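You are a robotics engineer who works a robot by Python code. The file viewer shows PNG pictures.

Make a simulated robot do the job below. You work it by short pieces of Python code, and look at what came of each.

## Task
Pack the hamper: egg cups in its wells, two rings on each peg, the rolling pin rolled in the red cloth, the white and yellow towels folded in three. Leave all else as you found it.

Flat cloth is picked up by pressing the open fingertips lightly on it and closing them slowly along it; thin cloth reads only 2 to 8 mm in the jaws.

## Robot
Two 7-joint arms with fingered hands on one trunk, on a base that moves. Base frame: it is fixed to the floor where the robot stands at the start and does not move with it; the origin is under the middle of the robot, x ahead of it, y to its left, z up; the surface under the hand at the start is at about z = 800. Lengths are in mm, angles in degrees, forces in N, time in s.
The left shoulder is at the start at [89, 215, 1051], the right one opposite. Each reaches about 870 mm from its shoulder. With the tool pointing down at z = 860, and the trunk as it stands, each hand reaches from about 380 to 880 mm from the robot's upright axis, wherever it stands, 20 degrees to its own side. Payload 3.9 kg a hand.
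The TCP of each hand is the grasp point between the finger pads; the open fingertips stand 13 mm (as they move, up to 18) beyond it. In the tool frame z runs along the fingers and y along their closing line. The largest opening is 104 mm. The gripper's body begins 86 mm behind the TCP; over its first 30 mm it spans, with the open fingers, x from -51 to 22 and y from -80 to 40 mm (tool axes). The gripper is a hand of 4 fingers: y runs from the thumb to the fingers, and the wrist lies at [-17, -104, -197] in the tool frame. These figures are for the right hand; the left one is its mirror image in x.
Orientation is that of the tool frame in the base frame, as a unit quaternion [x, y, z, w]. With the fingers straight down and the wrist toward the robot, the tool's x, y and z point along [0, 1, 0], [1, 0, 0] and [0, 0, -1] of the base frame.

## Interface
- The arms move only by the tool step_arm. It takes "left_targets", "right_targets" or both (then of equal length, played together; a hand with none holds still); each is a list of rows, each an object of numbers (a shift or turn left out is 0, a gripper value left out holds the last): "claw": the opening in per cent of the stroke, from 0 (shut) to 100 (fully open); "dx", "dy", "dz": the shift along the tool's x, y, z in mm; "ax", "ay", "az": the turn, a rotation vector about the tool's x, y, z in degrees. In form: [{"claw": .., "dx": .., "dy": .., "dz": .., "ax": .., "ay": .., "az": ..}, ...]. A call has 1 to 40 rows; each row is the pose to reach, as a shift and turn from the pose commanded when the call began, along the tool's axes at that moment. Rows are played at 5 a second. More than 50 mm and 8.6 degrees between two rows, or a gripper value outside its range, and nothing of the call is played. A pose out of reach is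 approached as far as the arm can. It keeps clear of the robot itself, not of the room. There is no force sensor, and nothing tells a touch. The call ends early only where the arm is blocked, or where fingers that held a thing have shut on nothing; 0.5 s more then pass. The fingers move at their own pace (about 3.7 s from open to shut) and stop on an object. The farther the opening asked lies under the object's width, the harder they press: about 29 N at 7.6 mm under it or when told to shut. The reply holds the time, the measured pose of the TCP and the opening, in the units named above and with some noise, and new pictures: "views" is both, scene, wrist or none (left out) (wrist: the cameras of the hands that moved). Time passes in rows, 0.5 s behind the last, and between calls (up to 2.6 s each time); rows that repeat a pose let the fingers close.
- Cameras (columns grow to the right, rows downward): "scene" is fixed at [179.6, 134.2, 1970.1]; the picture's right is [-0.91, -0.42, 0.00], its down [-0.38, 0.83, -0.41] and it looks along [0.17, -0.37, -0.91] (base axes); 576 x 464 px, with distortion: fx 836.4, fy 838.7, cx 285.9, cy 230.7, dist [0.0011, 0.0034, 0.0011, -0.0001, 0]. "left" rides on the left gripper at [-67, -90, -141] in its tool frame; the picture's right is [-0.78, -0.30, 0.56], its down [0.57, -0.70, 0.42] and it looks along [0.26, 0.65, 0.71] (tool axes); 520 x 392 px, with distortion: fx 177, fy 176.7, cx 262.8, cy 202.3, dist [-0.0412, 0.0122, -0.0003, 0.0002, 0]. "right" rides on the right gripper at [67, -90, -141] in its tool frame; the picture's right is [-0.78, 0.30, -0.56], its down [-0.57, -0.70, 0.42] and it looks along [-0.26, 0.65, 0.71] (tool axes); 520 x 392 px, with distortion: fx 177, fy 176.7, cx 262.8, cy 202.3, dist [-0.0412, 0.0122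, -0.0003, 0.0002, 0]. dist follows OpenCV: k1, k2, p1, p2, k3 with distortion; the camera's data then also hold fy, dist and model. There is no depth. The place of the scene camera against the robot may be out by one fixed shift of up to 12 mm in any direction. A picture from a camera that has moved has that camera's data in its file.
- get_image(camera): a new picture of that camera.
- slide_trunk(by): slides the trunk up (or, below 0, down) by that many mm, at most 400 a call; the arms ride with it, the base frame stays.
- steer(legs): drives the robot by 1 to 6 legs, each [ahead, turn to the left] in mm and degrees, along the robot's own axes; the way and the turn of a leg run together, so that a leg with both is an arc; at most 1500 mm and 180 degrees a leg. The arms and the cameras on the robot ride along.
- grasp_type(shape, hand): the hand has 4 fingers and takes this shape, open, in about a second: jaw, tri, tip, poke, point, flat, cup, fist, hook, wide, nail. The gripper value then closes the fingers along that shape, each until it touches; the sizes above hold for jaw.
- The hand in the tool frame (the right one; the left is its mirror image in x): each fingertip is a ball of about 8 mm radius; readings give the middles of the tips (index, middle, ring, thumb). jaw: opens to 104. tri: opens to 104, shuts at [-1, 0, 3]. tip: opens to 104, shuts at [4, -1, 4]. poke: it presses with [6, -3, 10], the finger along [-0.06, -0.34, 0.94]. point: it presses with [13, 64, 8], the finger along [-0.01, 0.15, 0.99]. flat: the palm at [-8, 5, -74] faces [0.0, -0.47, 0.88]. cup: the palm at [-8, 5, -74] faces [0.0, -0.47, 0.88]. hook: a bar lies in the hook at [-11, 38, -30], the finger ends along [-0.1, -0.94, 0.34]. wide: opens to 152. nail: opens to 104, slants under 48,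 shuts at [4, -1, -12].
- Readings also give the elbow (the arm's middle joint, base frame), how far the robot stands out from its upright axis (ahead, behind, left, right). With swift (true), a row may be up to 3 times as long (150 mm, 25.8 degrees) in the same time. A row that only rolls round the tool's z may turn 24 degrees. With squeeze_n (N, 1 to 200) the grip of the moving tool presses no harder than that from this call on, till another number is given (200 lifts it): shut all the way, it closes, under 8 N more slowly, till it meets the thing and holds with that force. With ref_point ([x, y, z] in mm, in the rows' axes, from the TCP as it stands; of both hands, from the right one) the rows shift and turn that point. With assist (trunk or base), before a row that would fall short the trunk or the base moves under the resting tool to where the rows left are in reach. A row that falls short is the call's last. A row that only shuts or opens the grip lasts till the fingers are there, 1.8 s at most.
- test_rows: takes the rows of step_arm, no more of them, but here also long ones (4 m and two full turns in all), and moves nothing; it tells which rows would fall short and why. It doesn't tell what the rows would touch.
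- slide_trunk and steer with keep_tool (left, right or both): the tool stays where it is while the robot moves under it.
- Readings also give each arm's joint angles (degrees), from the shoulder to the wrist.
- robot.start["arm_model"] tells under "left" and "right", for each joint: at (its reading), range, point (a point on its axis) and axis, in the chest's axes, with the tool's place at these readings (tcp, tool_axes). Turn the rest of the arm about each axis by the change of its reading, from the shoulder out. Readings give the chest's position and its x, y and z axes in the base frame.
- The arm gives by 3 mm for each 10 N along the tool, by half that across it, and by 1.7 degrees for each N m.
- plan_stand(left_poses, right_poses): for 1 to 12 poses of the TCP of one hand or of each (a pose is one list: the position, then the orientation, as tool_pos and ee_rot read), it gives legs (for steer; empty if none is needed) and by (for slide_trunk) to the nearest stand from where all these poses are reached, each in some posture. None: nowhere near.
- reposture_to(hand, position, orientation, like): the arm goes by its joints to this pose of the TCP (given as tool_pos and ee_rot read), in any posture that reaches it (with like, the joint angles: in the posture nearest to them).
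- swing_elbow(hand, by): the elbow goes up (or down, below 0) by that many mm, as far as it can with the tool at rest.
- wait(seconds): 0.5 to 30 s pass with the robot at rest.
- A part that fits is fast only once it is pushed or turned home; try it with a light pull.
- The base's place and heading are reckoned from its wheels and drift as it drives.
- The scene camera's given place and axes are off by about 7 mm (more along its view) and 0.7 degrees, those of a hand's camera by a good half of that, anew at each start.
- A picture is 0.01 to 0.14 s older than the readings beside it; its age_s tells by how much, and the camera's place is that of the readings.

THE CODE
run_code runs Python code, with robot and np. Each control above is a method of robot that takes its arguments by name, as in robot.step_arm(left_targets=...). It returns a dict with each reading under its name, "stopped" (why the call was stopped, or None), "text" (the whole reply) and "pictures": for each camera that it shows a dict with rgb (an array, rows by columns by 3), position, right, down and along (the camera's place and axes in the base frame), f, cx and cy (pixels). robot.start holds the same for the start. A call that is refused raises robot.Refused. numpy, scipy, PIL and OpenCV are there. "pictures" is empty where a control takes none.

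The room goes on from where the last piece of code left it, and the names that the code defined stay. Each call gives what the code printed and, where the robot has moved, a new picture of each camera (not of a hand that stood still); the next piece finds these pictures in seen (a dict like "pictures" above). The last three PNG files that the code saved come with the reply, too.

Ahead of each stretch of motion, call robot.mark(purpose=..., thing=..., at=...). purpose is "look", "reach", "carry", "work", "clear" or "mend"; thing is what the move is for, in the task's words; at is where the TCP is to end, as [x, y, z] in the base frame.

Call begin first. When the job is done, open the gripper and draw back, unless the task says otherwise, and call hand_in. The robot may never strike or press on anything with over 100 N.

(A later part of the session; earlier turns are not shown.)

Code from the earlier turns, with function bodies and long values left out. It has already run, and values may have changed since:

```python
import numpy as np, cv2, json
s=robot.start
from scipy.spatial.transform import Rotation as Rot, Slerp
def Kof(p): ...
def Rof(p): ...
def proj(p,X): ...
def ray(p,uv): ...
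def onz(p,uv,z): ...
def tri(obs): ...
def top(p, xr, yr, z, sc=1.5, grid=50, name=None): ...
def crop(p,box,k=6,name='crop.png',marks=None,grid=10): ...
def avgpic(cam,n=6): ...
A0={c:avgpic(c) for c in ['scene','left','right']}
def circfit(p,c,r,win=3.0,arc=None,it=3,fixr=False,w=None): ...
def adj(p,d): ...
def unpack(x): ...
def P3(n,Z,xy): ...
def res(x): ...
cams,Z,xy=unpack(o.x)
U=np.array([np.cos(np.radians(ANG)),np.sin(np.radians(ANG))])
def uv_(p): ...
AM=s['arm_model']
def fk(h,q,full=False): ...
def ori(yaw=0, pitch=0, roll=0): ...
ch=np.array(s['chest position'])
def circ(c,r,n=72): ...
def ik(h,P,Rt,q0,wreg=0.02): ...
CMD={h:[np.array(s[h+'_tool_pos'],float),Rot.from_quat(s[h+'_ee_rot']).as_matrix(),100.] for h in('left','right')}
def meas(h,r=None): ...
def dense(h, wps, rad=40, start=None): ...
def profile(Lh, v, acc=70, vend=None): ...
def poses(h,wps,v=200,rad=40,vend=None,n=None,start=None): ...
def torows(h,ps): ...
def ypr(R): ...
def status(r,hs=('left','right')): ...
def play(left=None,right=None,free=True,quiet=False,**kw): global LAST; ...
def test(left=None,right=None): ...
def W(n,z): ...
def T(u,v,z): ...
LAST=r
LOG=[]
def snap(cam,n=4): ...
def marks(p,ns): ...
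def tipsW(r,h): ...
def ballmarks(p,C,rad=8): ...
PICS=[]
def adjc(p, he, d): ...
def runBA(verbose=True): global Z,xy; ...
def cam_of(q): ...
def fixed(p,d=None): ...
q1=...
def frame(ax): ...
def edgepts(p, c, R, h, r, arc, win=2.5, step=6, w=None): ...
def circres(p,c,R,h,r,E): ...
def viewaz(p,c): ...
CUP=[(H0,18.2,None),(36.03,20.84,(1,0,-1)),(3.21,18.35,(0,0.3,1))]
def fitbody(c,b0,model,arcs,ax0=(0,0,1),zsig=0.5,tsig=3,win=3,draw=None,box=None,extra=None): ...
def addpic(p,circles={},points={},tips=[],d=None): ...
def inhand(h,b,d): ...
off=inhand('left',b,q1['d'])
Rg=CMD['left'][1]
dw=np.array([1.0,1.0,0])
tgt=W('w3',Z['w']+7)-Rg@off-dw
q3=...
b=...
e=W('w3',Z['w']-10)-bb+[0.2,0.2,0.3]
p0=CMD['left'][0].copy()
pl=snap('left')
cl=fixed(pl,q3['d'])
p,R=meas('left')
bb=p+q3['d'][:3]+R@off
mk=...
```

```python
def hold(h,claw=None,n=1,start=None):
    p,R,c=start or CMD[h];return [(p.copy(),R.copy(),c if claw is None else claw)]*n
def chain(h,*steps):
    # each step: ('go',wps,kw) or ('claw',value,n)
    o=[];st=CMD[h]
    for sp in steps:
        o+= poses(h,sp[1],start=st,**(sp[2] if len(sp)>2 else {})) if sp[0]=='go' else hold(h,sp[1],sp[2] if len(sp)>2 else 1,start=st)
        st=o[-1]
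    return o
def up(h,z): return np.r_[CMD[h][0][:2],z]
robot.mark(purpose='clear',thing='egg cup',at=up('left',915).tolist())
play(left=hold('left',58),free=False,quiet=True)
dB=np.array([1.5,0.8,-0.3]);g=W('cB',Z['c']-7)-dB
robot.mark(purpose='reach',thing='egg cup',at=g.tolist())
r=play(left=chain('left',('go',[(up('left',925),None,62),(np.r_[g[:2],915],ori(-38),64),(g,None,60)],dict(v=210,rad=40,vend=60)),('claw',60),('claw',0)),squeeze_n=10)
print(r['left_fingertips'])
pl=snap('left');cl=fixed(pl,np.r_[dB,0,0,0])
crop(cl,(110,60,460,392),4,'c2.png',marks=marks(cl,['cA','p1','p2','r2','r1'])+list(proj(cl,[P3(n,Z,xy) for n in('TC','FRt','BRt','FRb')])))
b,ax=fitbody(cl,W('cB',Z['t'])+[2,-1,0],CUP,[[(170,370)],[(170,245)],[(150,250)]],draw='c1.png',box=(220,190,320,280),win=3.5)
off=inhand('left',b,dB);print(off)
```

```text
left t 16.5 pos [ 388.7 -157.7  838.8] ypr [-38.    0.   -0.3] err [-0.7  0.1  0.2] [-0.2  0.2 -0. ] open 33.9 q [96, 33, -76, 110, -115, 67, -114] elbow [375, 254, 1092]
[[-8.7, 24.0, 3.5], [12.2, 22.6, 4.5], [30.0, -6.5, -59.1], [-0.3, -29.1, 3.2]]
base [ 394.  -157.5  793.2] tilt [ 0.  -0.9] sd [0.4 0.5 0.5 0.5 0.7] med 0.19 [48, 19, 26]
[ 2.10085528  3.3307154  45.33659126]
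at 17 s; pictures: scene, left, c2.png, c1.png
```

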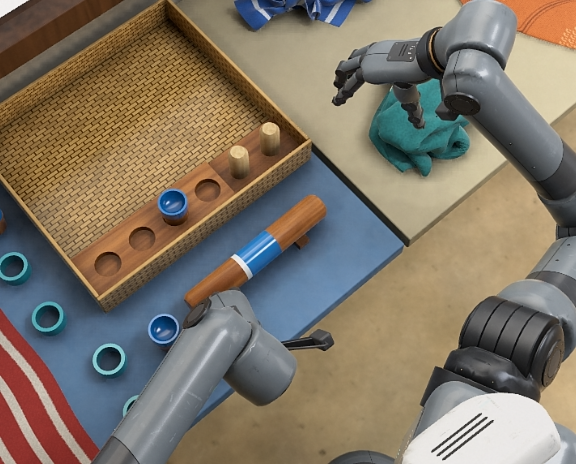

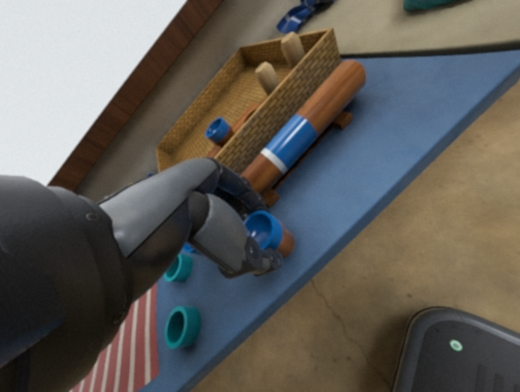

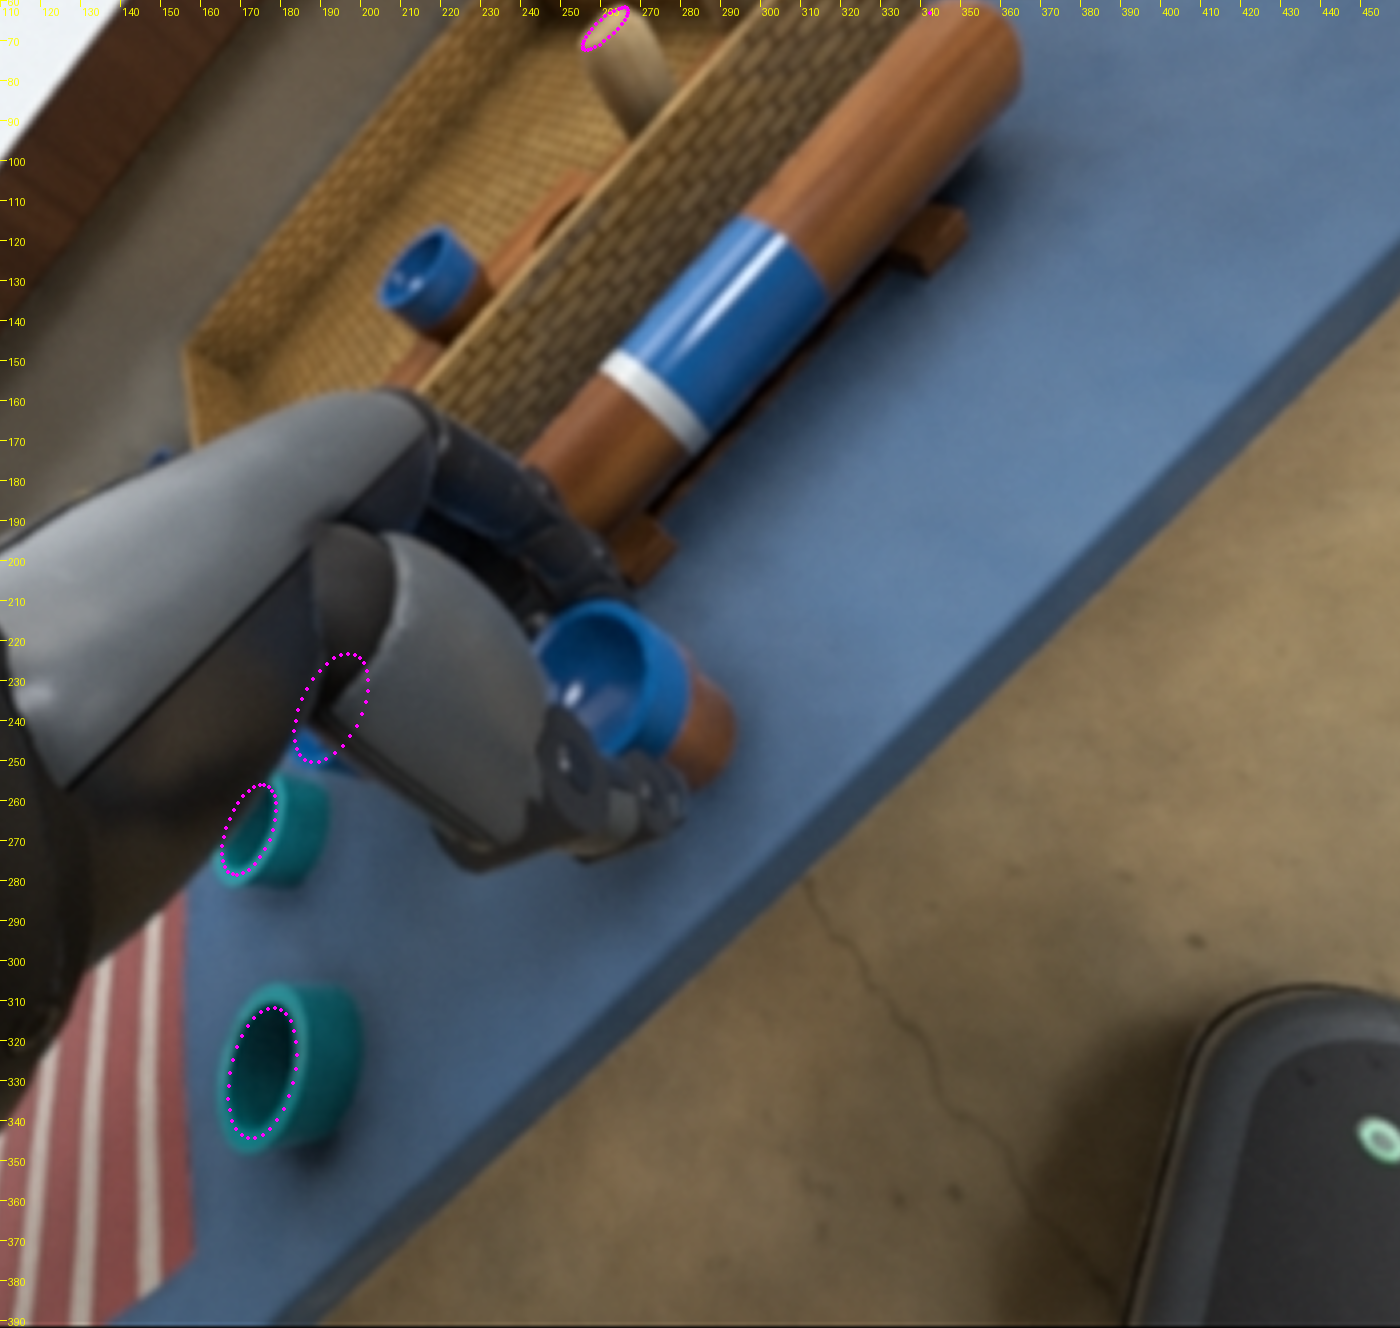

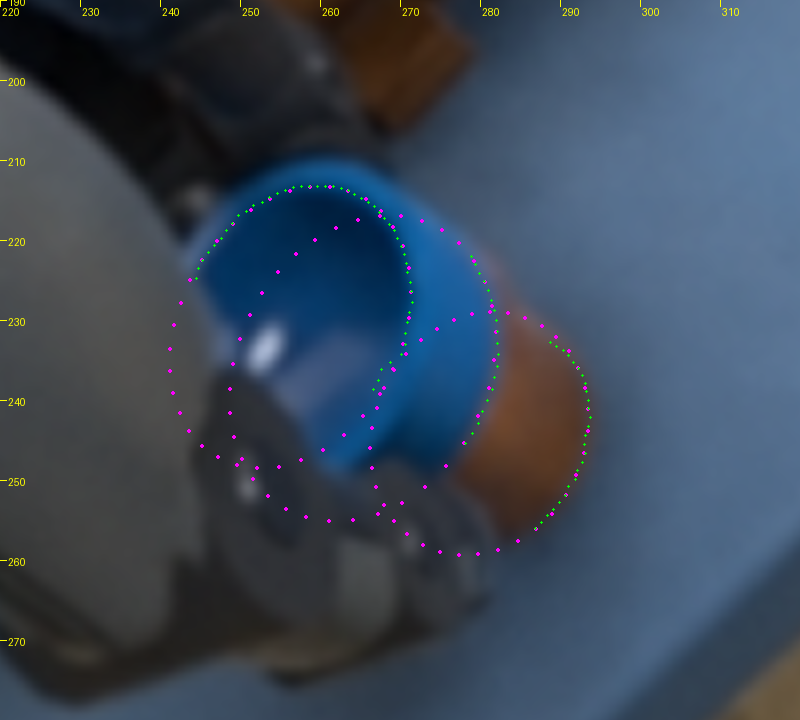

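```python
def overwell(h,wn,off,dw,R=None,zc=925):
    R=CMD[h][1] if R is None else R
    tgt=W(wn,Z['w']+5)-R@off-dw
    robot.mark(purpose='carry',thing='egg cup',at=(tgt-[0,0,15]).tolist())
    return poses(h,[(up(h,zc),),(np.r_[tgt[:2],zc],R),(tgt,)],v=200,rad=45,vend=80)
dw=np.array([0.6,1.3,0.6])
r=play(left=overwell('left','w2',off,dw))
pl=snap('left')
q4=addpic(pl,{'w4':None,'p1':None,'p2':None},{},d=np.r_[dw,0,0,0]);runBA()
cl=cam_of(q4);p,R=meas('left');bb=p+q4['d'][:3]+R@off;print(bb-W('w2',Z['w']))
mk=[]
for h,r_,w in CUP: mk+=list(proj(cl,bb+circ([0,0,h],r_,36)))
crop(cl,(200,130,400,320),6,'c1.png',marks=mk+marks(cl,['w1','w2','w4','p1']))
```

```text
left t 19.2 pos [ 584.4 -231.9  874.3] ypr [-38.    0.   -0.3] err [-0.3  0.1 -0.7] [-0.2  0.1 -0. ] open 33.9 q [96, 14, -73, 56, -102, 59, -152] elbow [374, 160, 1071]
  w4 [-0.5 -0.8] r 19.45 e 0.1 72
  p1 [-0.3 -0.7] r 11.29 e 0.1 70
  p2 [-0.4 -0.5] r 11.2 e 0.13 69
0 scene [0. 0. 0. 0. 0. 0.] max 0.93 []
1 left [-1.56 -1.51  0.29 -0.05 -0.07  0.05] max 0.84 []
2 right [-1.94 -2.04 -0.08  0.02  0.19  0.13] max 1.28 []
3 left [ 1.54  0.2  -0.55  0.05 -0.05 -0.25] max 1.74 [('cA', array([-0.1, -0.7])), ('FRb', array([-0.6,  1.4])), ('TC', array([-0.1, -1.7]))]
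  tips [[0.3, -0.3], [0.3, 0.2]]
4 scene [0. 0. 0. 0. 0. 0.] max 0.05 []
5 left [ 0.65  1.38  0.5   0.01 -0.03 -0.05] max 0.62 []
6 left [ 0.64  1.42  0.45 -0.02 -0.01 -0.01] max 0.07 []
{'scene': [-4.92, 3.8, 9.27, 0.14, -0.06, -0.23], 'left': [0.91, 1.85, -1.06, 0.17, 0.08, 0.27], 'right': [0.69, 4.54, -1.12, -0.28, -0.2, -0.2]} {'c': 845.5, 'r': 816.0, 'w': 825.4, 'p': 871.8, 'h': 848.1, 't': 793.2} 26.2
[0.25009567 0.74088456 3.96371579]
at 19 s; pictures: scene, left, c1.png
```

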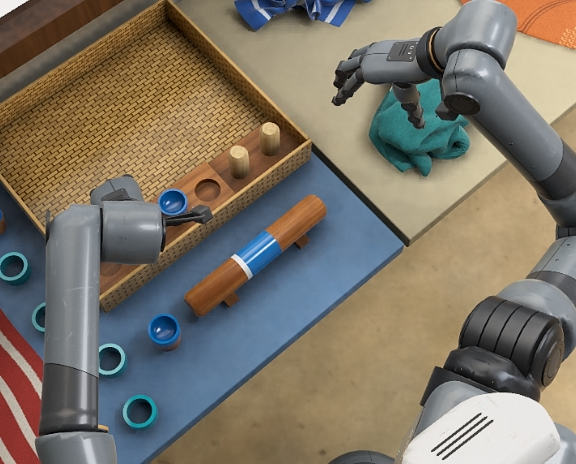

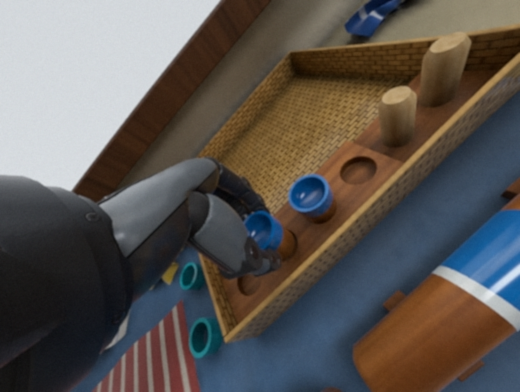

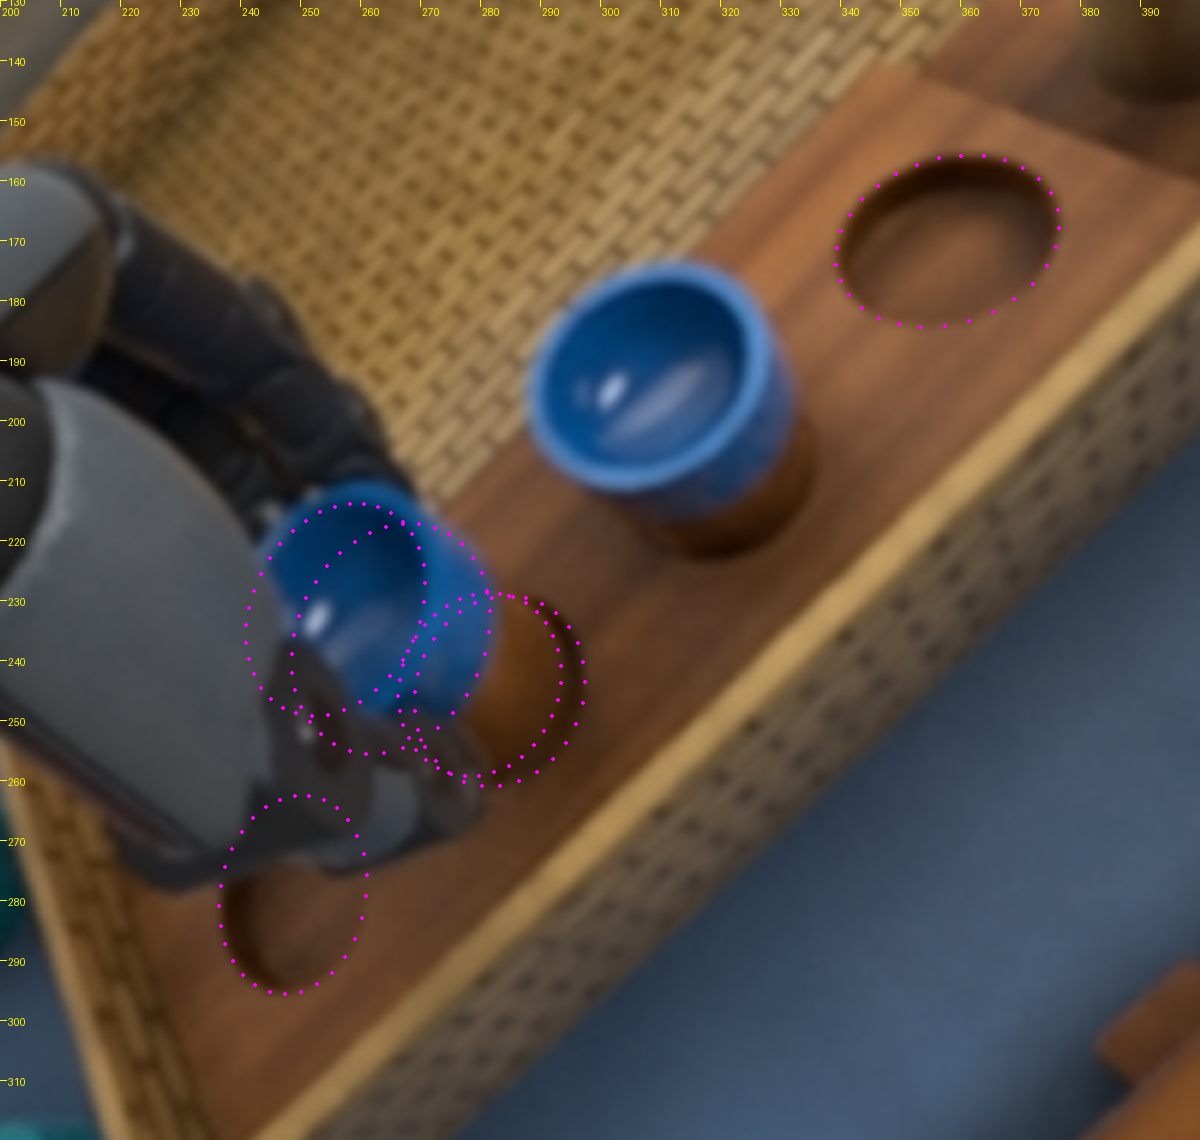

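```python
def cupcheck(h,dw,off,arcs):
    p_=snap(h);c_=fixed(p_,np.r_[dw,0,0,0]);p,R=meas(h);bb=p+dw+R@off
    b,ax=fitbody(c_,bb,CUP[:2],arcs,win=4,zsig=3,tsig=0.5);return b-bb
e=W('w2',Z['w']-10)-bb+[0,0.2,0.3];p0=CMD['left'][0].copy()
robot.mark(purpose='carry',thing='egg cup',at=(p0+e).tolist())
r=play(left=poses('left',[(p0+[e[0],e[1],-2],),(p0+e,)],v=35,rad=2),free=False)
sl=cupcheck('left',q4['d'][:3],off,[[(170,370)],[(170,245)]]);print(sl)
assert np.linalg.norm(sl)<3 and meas('left')[0][2]-CMD['left'][0][2]<1.5
robot.mark(purpose='clear',thing='egg cup',at=up('left',915).tolist())
play(left=hold('left',58),free=False,quiet=True)
dB=np.array([0.5,0.5,0]);g=W('cA',Z['c']-7)-dB
robot.mark(purpose='reach',thing='egg cup',at=g.tolist())
r=play(left=chain('left',('go',[(up('left',922),None,62),(np.r_[g[:2],915],ori(-32),64),(g,None,60)],dict(v=200,rad=40,vend=60)),('claw',60),('claw',0)),squeeze_n=10)
print(r['left_fingertips'])
pl=snap('left');cl=fixed(pl,np.r_[dB,0,0,0])
crop(cl,(110,20,460,392),4,'c2.png',marks=marks(cl,['p1','p2','r2','r1','w4'])+list(proj(cl,[P3(n,Z,xy) for n in('TC','FRt','BRt','FRb')])))
b,ax=fitbody(cl,W('cA',Z['t'])+[2,-1,0],CUP,[[(175,375)],[(175,250)],[(155,255)]],draw='c1.png',box=(220,190,320,280),win=3.5)
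off=inhand('left',b,dB);print(off)
```

```text
left t 20.3 pos [ 584.8 -232.8  861.5] ypr [-38.    0.1  -0.2] err [ 0.5 -0.3  0.5] [-0.1 -0.  -0. ] open 33.9 q [96, 13, -74, 56, -102, 58, -152] elbow [375, 159, 1065]
base [ 586.6 -232.   819.1] tilt [0.1 0.2] sd [1.3 0.7 1.5 0.5 0.6] med 0.1 [47, 19]
[-2.72279033 -0.09603113  2.53137185]
Traceback (most recent call last):
  File "code22", line 9, in <module>
    assert np.linalg.norm(sl)<3 and meas('left')[0][2]-CMD['left'][0][2]<1.5
           ^^^^^^^^^^^^^^^^^^^^^^^^^^^^^^^^^^^^^^^^^^^^^^^^^^^^^^^^^^^^^^^^^
AssertionError
at 20 s; pictures: scene, left
```

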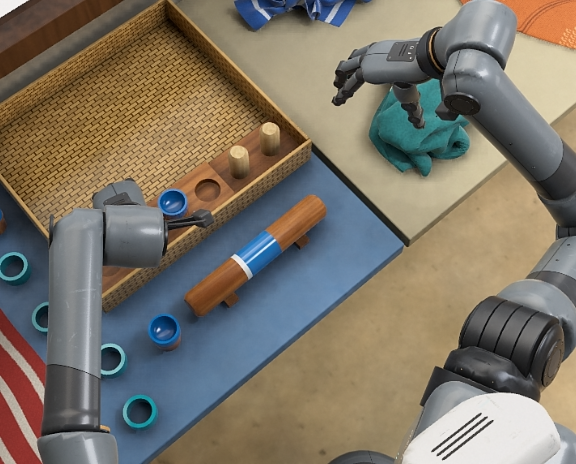

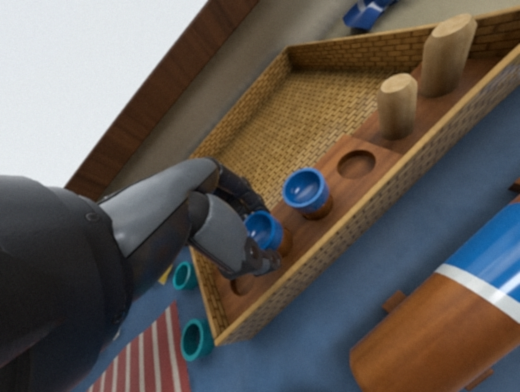

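```python
def pixshift(pa,pb,box):
    x0,y0,x1,y1=box;f=lambda p:(p['rgb'][...,2].astype(np.float32)-p['rgb'][...,0]*0.5)
    A_=f(pa)[y0:y1,x0:x1];B_=f(pb)[y0-8:y1+8,x0-8:x1+8]
    m=cv2.matchTemplate(cv2.resize(B_,None,fx=4,fy=4,interpolation=cv2.INTER_CUBIC),cv2.resize(A_,None,fx=4,fy=4,interpolation=cv2.INTER_CUBIC),cv2.TM_CCOEFF_NORMED)
    j=np.unravel_index(m.argmax(),m.shape);return np.array([j[1],j[0]])/4-8,float(m.max())
print(pixshift(LOG[-2],LOG[-1],(250,213,280,242)),pixshift(LOG[-3],LOG[-1],(250,213,280,242)))
cl=fixed(LOG[-1],q4['d']);p,R=meas('left');bb=p+q4['d'][:3]+R@off;mk=[]
for h,r_,w in CUP: mk+=list(proj(cl,bb+circ([0,0,h],r_,36)))
crop(cl,(220,160,350,290),8,'c1.png',marks=mk+marks(cl,['w2']))
```

```text
Traceback (most recent call last):
  File "code23", line 7, in <module>
    print(pixshift(LOG[-2],LOG[-1],(250,213,280,242)),pixshift(LOG[-3],LOG[-1],(250,213,280,242)))
          ~~~~~~~~^^^^^^^^^^^^^^^^^^^^^^^^^^^^^^^^^^^
  File "code23", line 5, in pixshift
    m=cv2.matchTemplate(cv2.resize(B_,None,fx=4,fy=4,interpolation=cv2.INTER_CUBIC),cv2.resize(A_,None,fx=4,fy=4,interpolation=cv2.INTER_CUBIC),cv2.TM_CCOEFF_NORMED)
cv2.error: OpenCV(4.12.0) /io/opencv/modules/imgproc/src/templmatch.cpp:1168: error: (-215:Assertion failed) (depth == CV_8U || depth == CV_32F) && type == _templ.type() && _img.dims() <= 2 in function 'matchTemplate'
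at 20 s; pictures: none, as the robot has not moved
```

```python
def pixshift(pa,pb,box):
    x0,y0,x1,y1=box;f=lambda p:(p['rgb'][...,2]*1.0-p['rgb'][...,0]*0.5).astype(np.float32)
    A_=f(pa)[y0:y1,x0:x1];B_=f(pb)[y0-8:y1+8,x0-8:x1+8]
    m=cv2.matchTemplate(cv2.resize(B_,None,fx=4,fy=4,interpolation=cv2.INTER_CUBIC),cv2.resize(A_,None,fx=4,fy=4,interpolation=cv2.INTER_CUBIC),cv2.TM_CCOEFF_NORMED)
    j=np.unravel_index(m.argmax(),m.shape);return np.array([j[1],j[0]])/4-8,float(m.max())
print(pixshift(LOG[-2],LOG[-1],(250,213,280,242)),pixshift(LOG[-3],LOG[-1],(250,213,280,242)))
cl=fixed(LOG[-1],q4['d']);p,R=meas('left');bb=p+q4['d'][:3]+R@off;mk=[]
for h,r_,w in CUP: mk+=list(proj(cl,bb+circ([0,0,h],r_,36)))
crop(cl,(220,160,350,290),8,'c1.png',marks=mk+marks(cl,['w2']))
```

```text
(array([-0.25,  0.  ]), 0.9833400845527649) (array([-1.,  1.]), 0.7873610258102417)
at 20 s; pictures: c1.png
```

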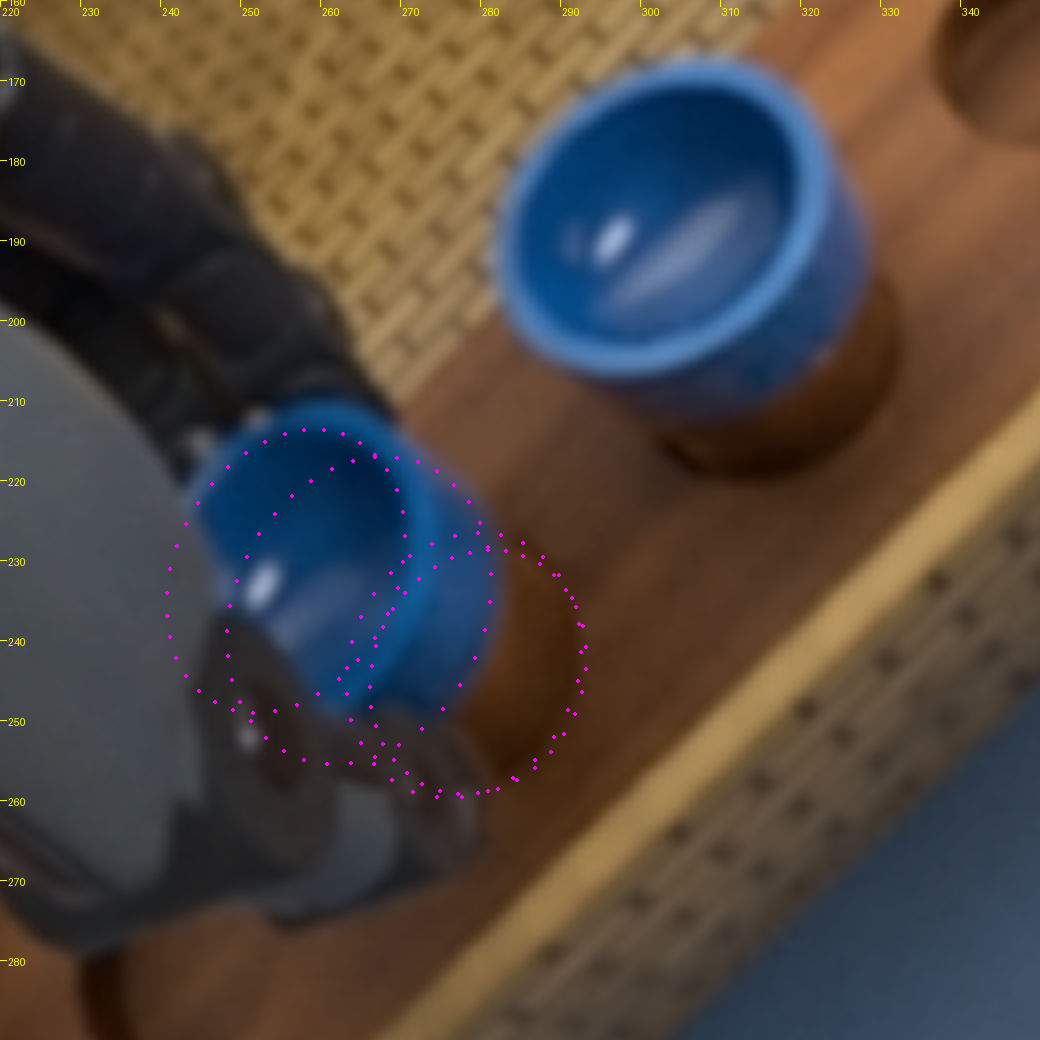

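```python
robot.mark(purpose='clear',thing='egg cup',at=up('left',915).tolist())
play(left=hold('left',58),free=False,quiet=True)
dB=np.array([0.5,0.5,0]);g=W('cA',Z['c']-7)-dB
robot.mark(purpose='reach',thing='egg cup',at=g.tolist())
r=play(left=chain('left',('go',[(up('left',922),None,62),(np.r_[g[:2],915],ori(-32),64),(g,None,60)],dict(v=200,rad=40,vend=60)),('claw',60),('claw',0)),squeeze_n=10)
print(r['left_fingertips'])
pl=snap('left');cl=fixed(pl,np.r_[dB,0,0,0])
crop(cl,(110,20,460,392),3,'c2.png',marks=marks(cl,['p1','p2','r2','r1','w4'])+list(proj(cl,[P3(n,Z,xy) for n in('TC','FRt','BRt','FRb')])))
b,ax=fitbody(cl,W('cA',Z['t'])+[2,-1,0],CUP,[[(175,375)],[(175,250)],[(155,255)]],draw='c1.png',box=(220,190,320,280),win=3.5)
off=inhand('left',b,dB);print(off)
```

```text
left t 26.0 pos [ 487.7 -118.8  838.6] ypr [-32.2  -0.2  -0.1] err [-0.1 -0.1  0.1] [-0.   0.3 -0.2] open 32.0 q [91, 39, -76, 100, -113, 64, -125] elbow [370, 289, 1077]
[[-8.8, 23.9, 4.1], [10.6, 21.5, 4.2], [29.2, -6.3, -58.9], [-0.2, -28.3, 3.1]]
base [ 490.9 -118.3  793.6] tilt [ 0.3 -1. ] sd [0.6 0.5 0.8 0.6 0.7] med 0.16 [47, 19, 26]
[ 1.60871783  2.46407298 44.9722557 ]
at 26 s; pictures: scene, left, c2.png, c1.png
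```

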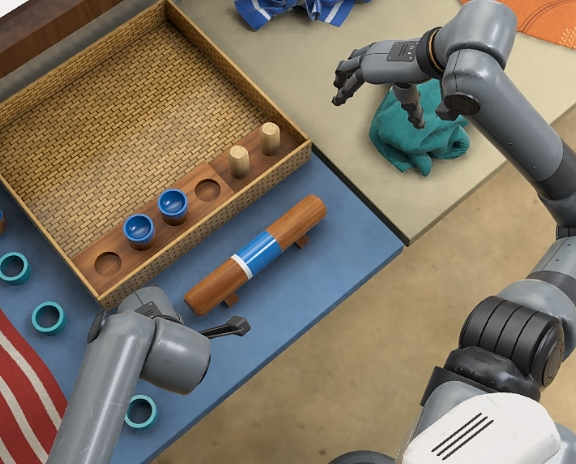

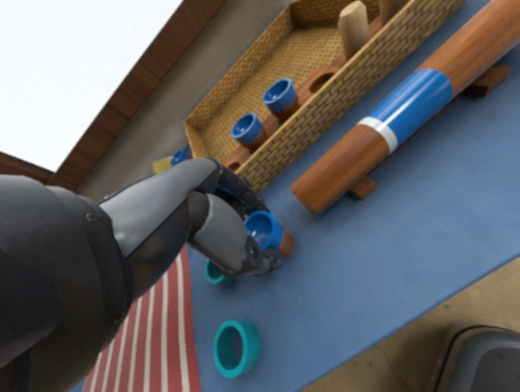

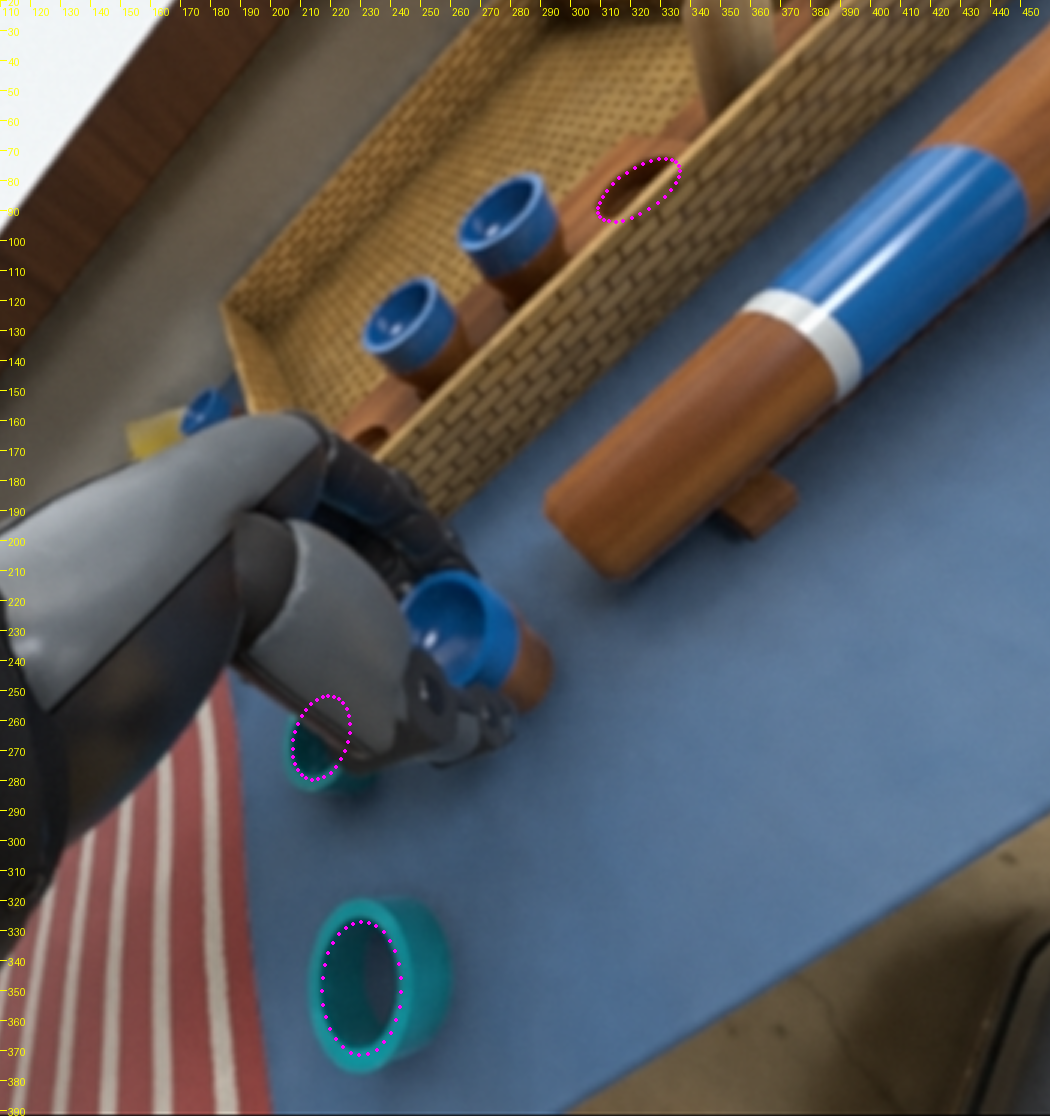

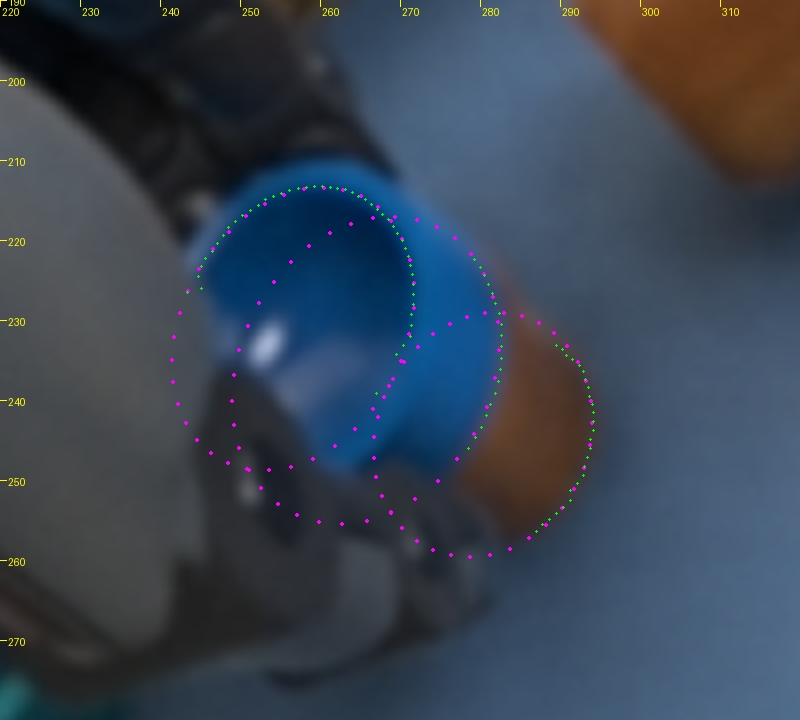

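```python
dw=np.array([0.5,1.4,0.4])
r=play(left=overwell('left','w1',off,dw,zc=920))
pl=snap('left')
q5=addpic(pl,{'w4':None,'p1':None},{},d=np.r_[dw,0,0,0]);runBA(False);print(q5['d'])
cl=cam_of(q5);p,R=meas('left');bb=p+q5['d'][:3]+R@off;print(bb-W('w1',Z['w']),pixshift(LOG[-2],LOG[-1],(250,213,275,242)))
mk=[]
for h,r_,w in CUP: mk+=list(proj(cl,bb+circ([0,0,h],r_,36)))
crop(cl,(200,110,440,320),5,'c1.png',marks=mk+marks(cl,['w1','w4','p1']))
e=W('w1',Z['w']-10)-bb+[0,0.2,0.3];p0=CMD['left'][0].copy()
assert np.linalg.norm(e[:2])<2.5
robot.mark(purpose='carry',thing='egg cup',at=(p0+e).tolist())
r=play(left=poses('left',[(p0+[e[0],e[1],-2],),(p0+e,)],v=35,rad=2),free=False)
pl=snap('left');print(pixshift(LOG[-2],LOG[-1],(250,213,280,242)))
```

```text
left t 28.3 pos [ 611.  -176.8  874.8] ypr [-32.1  -0.2  -0.1] err [-0.   0.1 -0.2] [-0.   0.2 -0.1] open 31.6 q [94, 21, -73, 61, -103, 60, -149] elbow [379, 200, 1072]
  w4 [ 0.5 -0.3] r 19.49 e 0.09 72
  p1 [ 0.8 -0.4] r 11.25 e 0.1 65
[ 0.08592257  0.95480874  0.20847897 -0.00312505 -0.02800319 -0.05568807]
[-0.36138559  0.01888108  4.31353915] (array([0. , 0.5]), 0.8750694394111633)
left t 29.3 pos [ 611.9 -176.   861.1] ypr [-32.1  -0.2  -0. ] err [0.5 0.7 0.2] [ 0.   0.1 -0. ] open 31.6 q [93, 21, -74, 61, -104, 59, -149] elbow [380, 201, 1066]
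(array([-0.25,  0.  ]), 0.9792129993438721)
at 29 s; pictures: scene, left, c1.png
```

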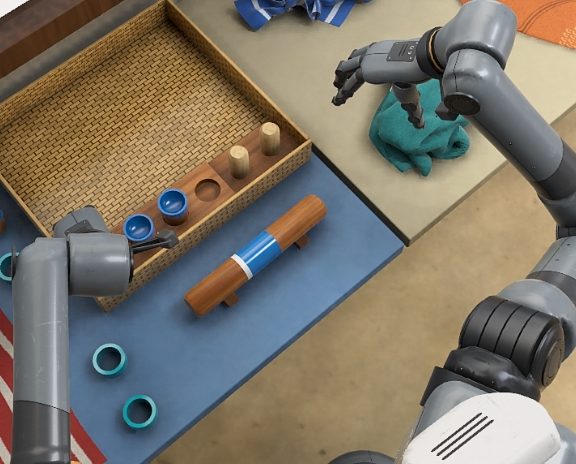

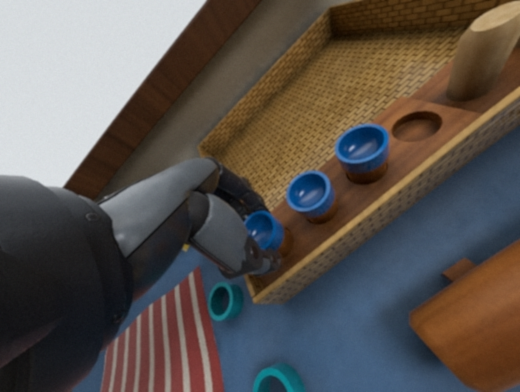

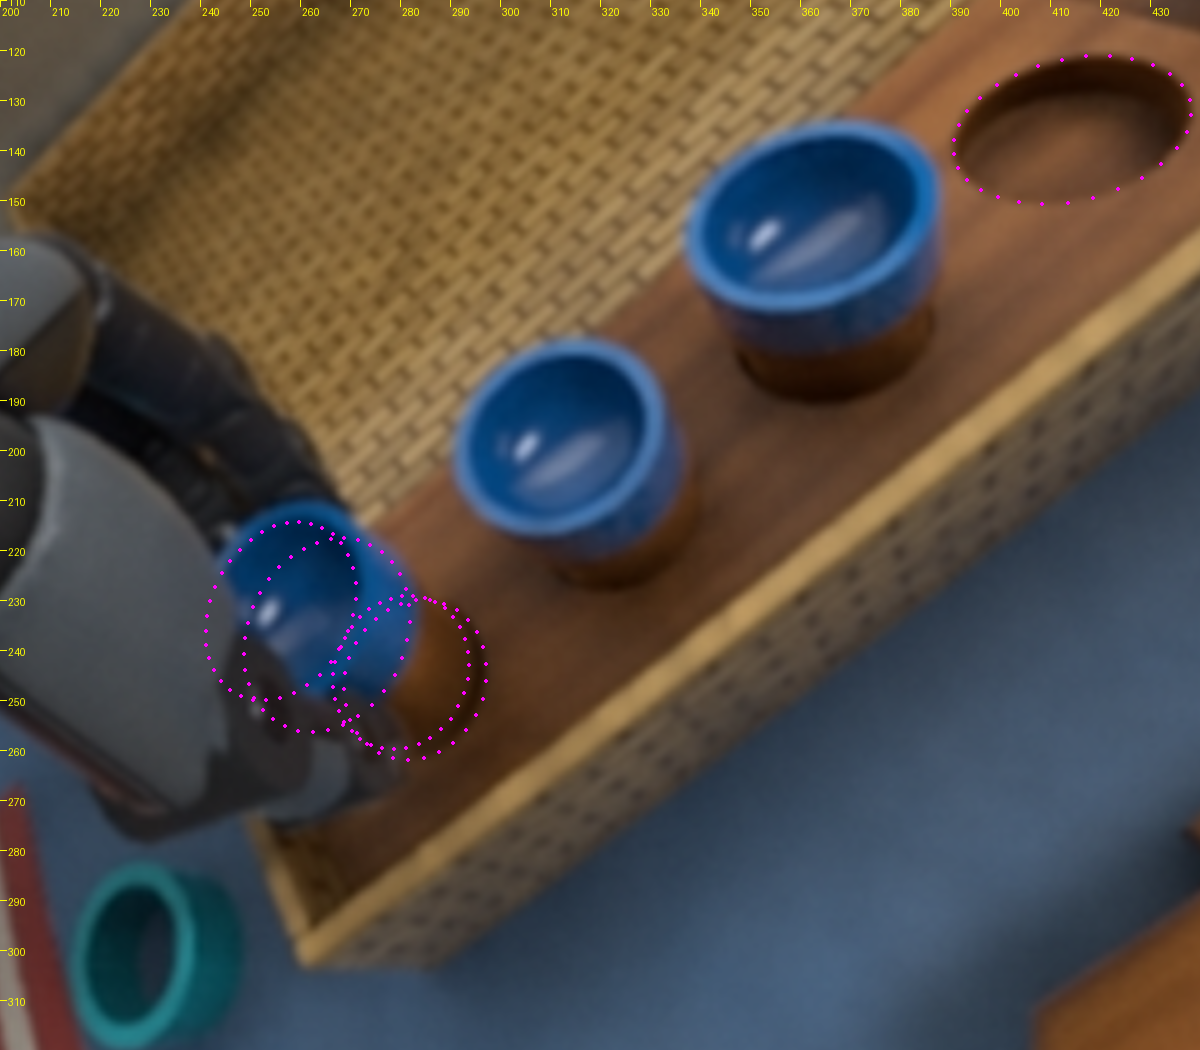

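```python
robot.mark(purpose='clear',thing='egg cup',at=up('left',925).tolist())
play(left=hold('left',58),free=False,quiet=True)
Lp=poses('left',[(up('left',945),None,62),(np.array([640,310,1060.]),ori(-35),62)],v=230,rad=45)
for yw in(-10,5):
    test(right=poses('right',[(W('cD',930)+[-60,-40,20],ori(yw),66),(W('cD',885),),(W('cD',838),)]))
    q,e,a=ik('right',W('cD',838)-ch,ori(yw),s['right_joint angles']);print(q.round(),e,a)
test(left=Lp)
# window sill and wall
cs=fixed(A0['scene']);cl0=cam_of(PICS[1]);cr0=cam_of(PICS[2])
def lineuz(obs):
    # lines along V: each (camera, pixel) gives a ray in the (u,z) plane
    A=[];b=[]
    for c_,px in obs:
        d_=ray(c_,px)[0];d2=np.array([d_[:2]@U,d_[2]]);n=np.array([d2[1],-d2[0]])/np.linalg.norm(d2);A.append(n);b.append(n@np.array([c_['position'][:2]@U,c_['position'][2]]))
    return np.linalg.lstsq(np.array(A),np.array(b),rcond=None)[0].round(0)
print('sill lower front',lineuz([(cs,(0,78)),(cs,(120,1)),(cl0,(214,155)),(cl0,(500,1)),(cr0,(236,1))]))
print('sill upper front',lineuz([(cs,(0,52)),(cs,(85,1)),(cl0,(420,2)),(cr0,(258,1))]))
print('table back',uv_(onz(cl0,(243,170),793)[0]),uv_(onz(cl0,(312,141),793)[0]))
```

```text
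right hand would fall short: row 12, 13, 14, 15, 16, 17, 18, 19 (row 12: joint 1, 2 at its end (1 is at the shoulder); short by 5.0 mm and 0.0 degrees; the last pose is in reach with the trunk moved by -100.0 mm; with assist the robot looks for a place from which the rows are in reach)
right fingertips at the last pose, as now bent (base frame): [[877.0, -166.0, 838.0], [874.0, -189.0, 837.0], [869.0, -212.0, 841.0], [758.0, -157.0, 839.0]]
[ 71.  14. -22.  40.  18. -71.  33.] 0.04675176822057803 0.011967601954243224
every row is in reach
right fingertips at the last pose, as now bent (base frame): [[875.0, -150.0, 838.0], [878.0, -173.0, 837.0], [879.0, -197.0, 841.0], [757.0, -172.0, 839.0]]
[ 70.  16. -18.  41.  26. -68.  14.] 0.04722802548146038 0.011905735917626755
left hand would fall short: row 9, 10, 11, 12, 13, 14, 15 (row 9: joint 7 at its end (1 is at the shoulder); short by 17.0 mm and 0.0 degrees; another posture of the arm reaches the last pose; with assist the robot looks for a place from which the rows are in reach)
left fingertips at the last pose, as now bent (base frame): [[664.0, 281.0, 1055.0], [676.0, 298.0, 1056.0], [650.0, 340.0, 1114.0], [609.0, 332.0, 1057.0]]
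sill lower front [913. 946.]
sill upper front [911. 997.]
table back [962.79518175 444.83725909] [965.08587678 168.86231905]
at 31 s; pictures: scene, left
```

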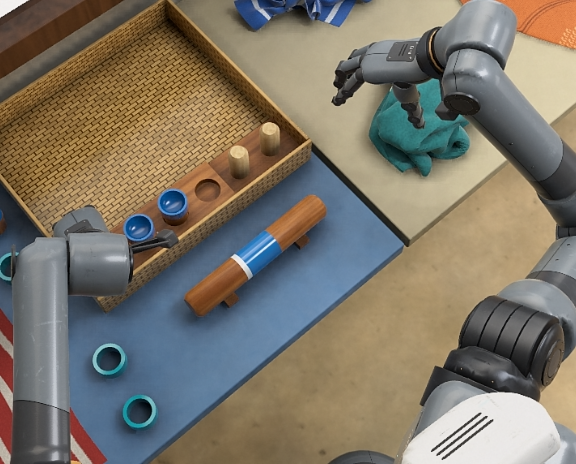

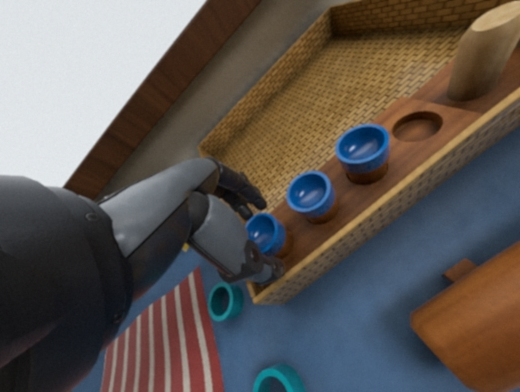

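```python
for q in [(70,16,-18,41,26,-68,14),(70,16,-18,41,26,-68,-14)]:
    print(fk('right',q)[0].round(),ypr(fk('right',q)[1]).round())
rng=np.random.default_rng(0)
def allik(h,P,R,n=12):
    rg=np.array(AM[h]['range']);o=[]
    for i in range(n):
        q,e,a=ik(h,P,R,rng.uniform(rg[:,0]*.8,rg[:,1]*.8),wreg=0.001)
        if e<1 and a<.5:o.append(np.r_[q.round(),fk(h,q,True)[2][3].round()])
    return np.array(o)
np.set_printoptions(suppress=True,linewidth=200)
print(allik('left',np.array([650,200,-180.]),ori(0)));print(allik('right',np.array([650,-200,-180.]),ori(0)))
for P_,yw in [((600,300,1060),-15),((560,280,1060),-20),((600,300,1060),0)]:
    test(left=poses('left',[(up('left',945),None,62),(np.array(P_,float),ori(yw),62)],v=230,rad=45))
```

```text
[ 816. -168. -185.] [ 5.  1. -0.]
[ 815. -187. -188.] [ 27.  -3. -17.]
[[  58.   63.  -42.   90. -120.   71. -144.  283.  432.  -28.]
 [ 130.  -21.  144.   88.  -82.  -48.  -46.  285.   17.  111.]
 [  38.    3.    1.   98.   -1.  -98.   10.  280.  214. -208.]
 [  72.   69.  -63.   89. -110.   62. -139.  282.  436.   28.]
 [  86.   72.  -84.   89. -103.   54. -136.  283.  428.   74.]
 [  97.   71.  -98.   89.  -97.   49. -135.  283.  418.  103.]
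 [  39.    2.    2.   98.   -2.  -98.    9.  281.  209. -208.]
 [  59.   66.  -56.  109.   54.  -70.   59.  276.  440.  -19.]]
[[  40.   40.  -25.  105.   34.  -89.   40.  278. -375. -146.]
 [  56.   64.  -52.  108.   52.  -72.   57.  276. -437.  -36.]
 [ 130.  -21.  144.   88.  -82.  -48.  -46.  285.  -16.  111.]
 [  48.   56.  -40.  107.   46.  -79.   51.  277. -422.  -79.]]
left hand would fall short: row 14, 15 (row 14: joint 7 at its end (1 is at the shoulder); short by 25.0 mm and 1.0 degrees; another posture of the arm reaches the last pose; with assist the robot looks for a place from which the rows are in reach)
left fingertips at the last pose, as now bent (base frame): [[633.0, 281.0, 1055.0], [639.0, 302.0, 1056.0], [600.0, 332.0, 1114.0], [563.0, 310.0, 1057.0]]
left hand would fall short: row 14, 15 (row 14: joint 7 at its end (1 is at the shoulder); short by 22.0 mm and 0.0 degrees; another posture of the arm reaches the last pose; with assist the robot looks for a place from which the rows are in reach)
left fingertips at the last pose, as now bent (base frame): [[591.0, 258.0, 1055.0], [599.0, 278.0, 1056.0], [563.0, 311.0, 1114.0], [524.0, 293.0, 1057.0]]
every row is in reach
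left fingertips at the last pose, as now bent (base frame): [[637.0, 291.0, 1055.0], [637.0, 312.0, 1056.0], [592.0, 331.0, 1114.0], [562.0, 301.0, 1057.0]]
at 31 s; pictures: scene
```

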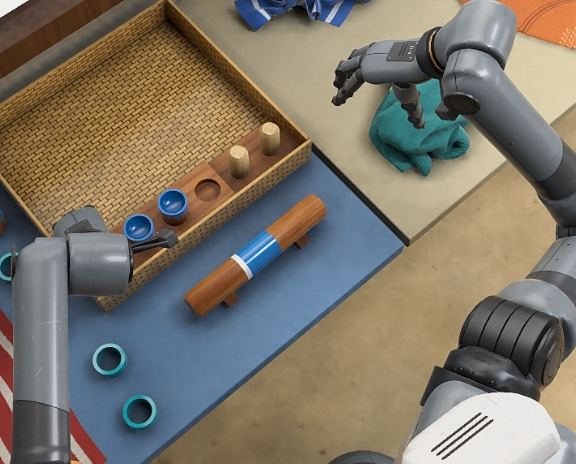

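```python
def sync(r,hs=('left','right')):
    global LAST
    LAST=r
    for h in hs: CMD[h][0],CMD[h][1]=meas(h,r)
    status(r,hs)
park=np.array([640,310,1060.]);Rp=ori(-35)
q,e,a=ik('left',park-ch,Rp,(56,64,-52,108,52,-72,80));print(q.round(),e,a)
robot.mark(purpose='clear',thing='egg cup',at=park.tolist())
play(left=poses('left',[(up('left',950),None,62),(np.array([615,-70,1030.]),ori(-25),62)],v=230,rad=45))
r=robot.reposture_to(hand='left',position=park.tolist(),orientation=Rot.from_matrix(Rp).as_quat().tolist(),like=q.tolist());sync(r,['left'])
pl=snap('left');cl=fixed(pl)
top(cl,(450,1150),(-300,600),794,1.6,name='c1.png')
crop(cl,(180,60,520,392),4,'c2.png',grid=20)
```

```text
[ 69.  69. -28.  84.  91. -89.  -5.] 0.008753970955736202 0.0048975035250676206
left t 32.9 pos [ 615.1  -68.7 1029.9] ypr [-24.9   0.2   0.1] err [ 0.1  1.3 -0.1] [ 0.  -0.3  0.1] open 63.2 q [102, 40, -66, 70, -96, 74, -151] elbow [359, 276, 1139]
left t 38.6 pos [ 640.   309.6 1060. ] ypr [-35.1   0.3   0.1] err [0. 0. 0.] [0. 0. 0.] open 63.2 q [70, 70, -29, 85, 92, -88, -5] elbow [273, 443, 1064]
at 39 s; pictures: scene, left, c1.png, c2.png
```

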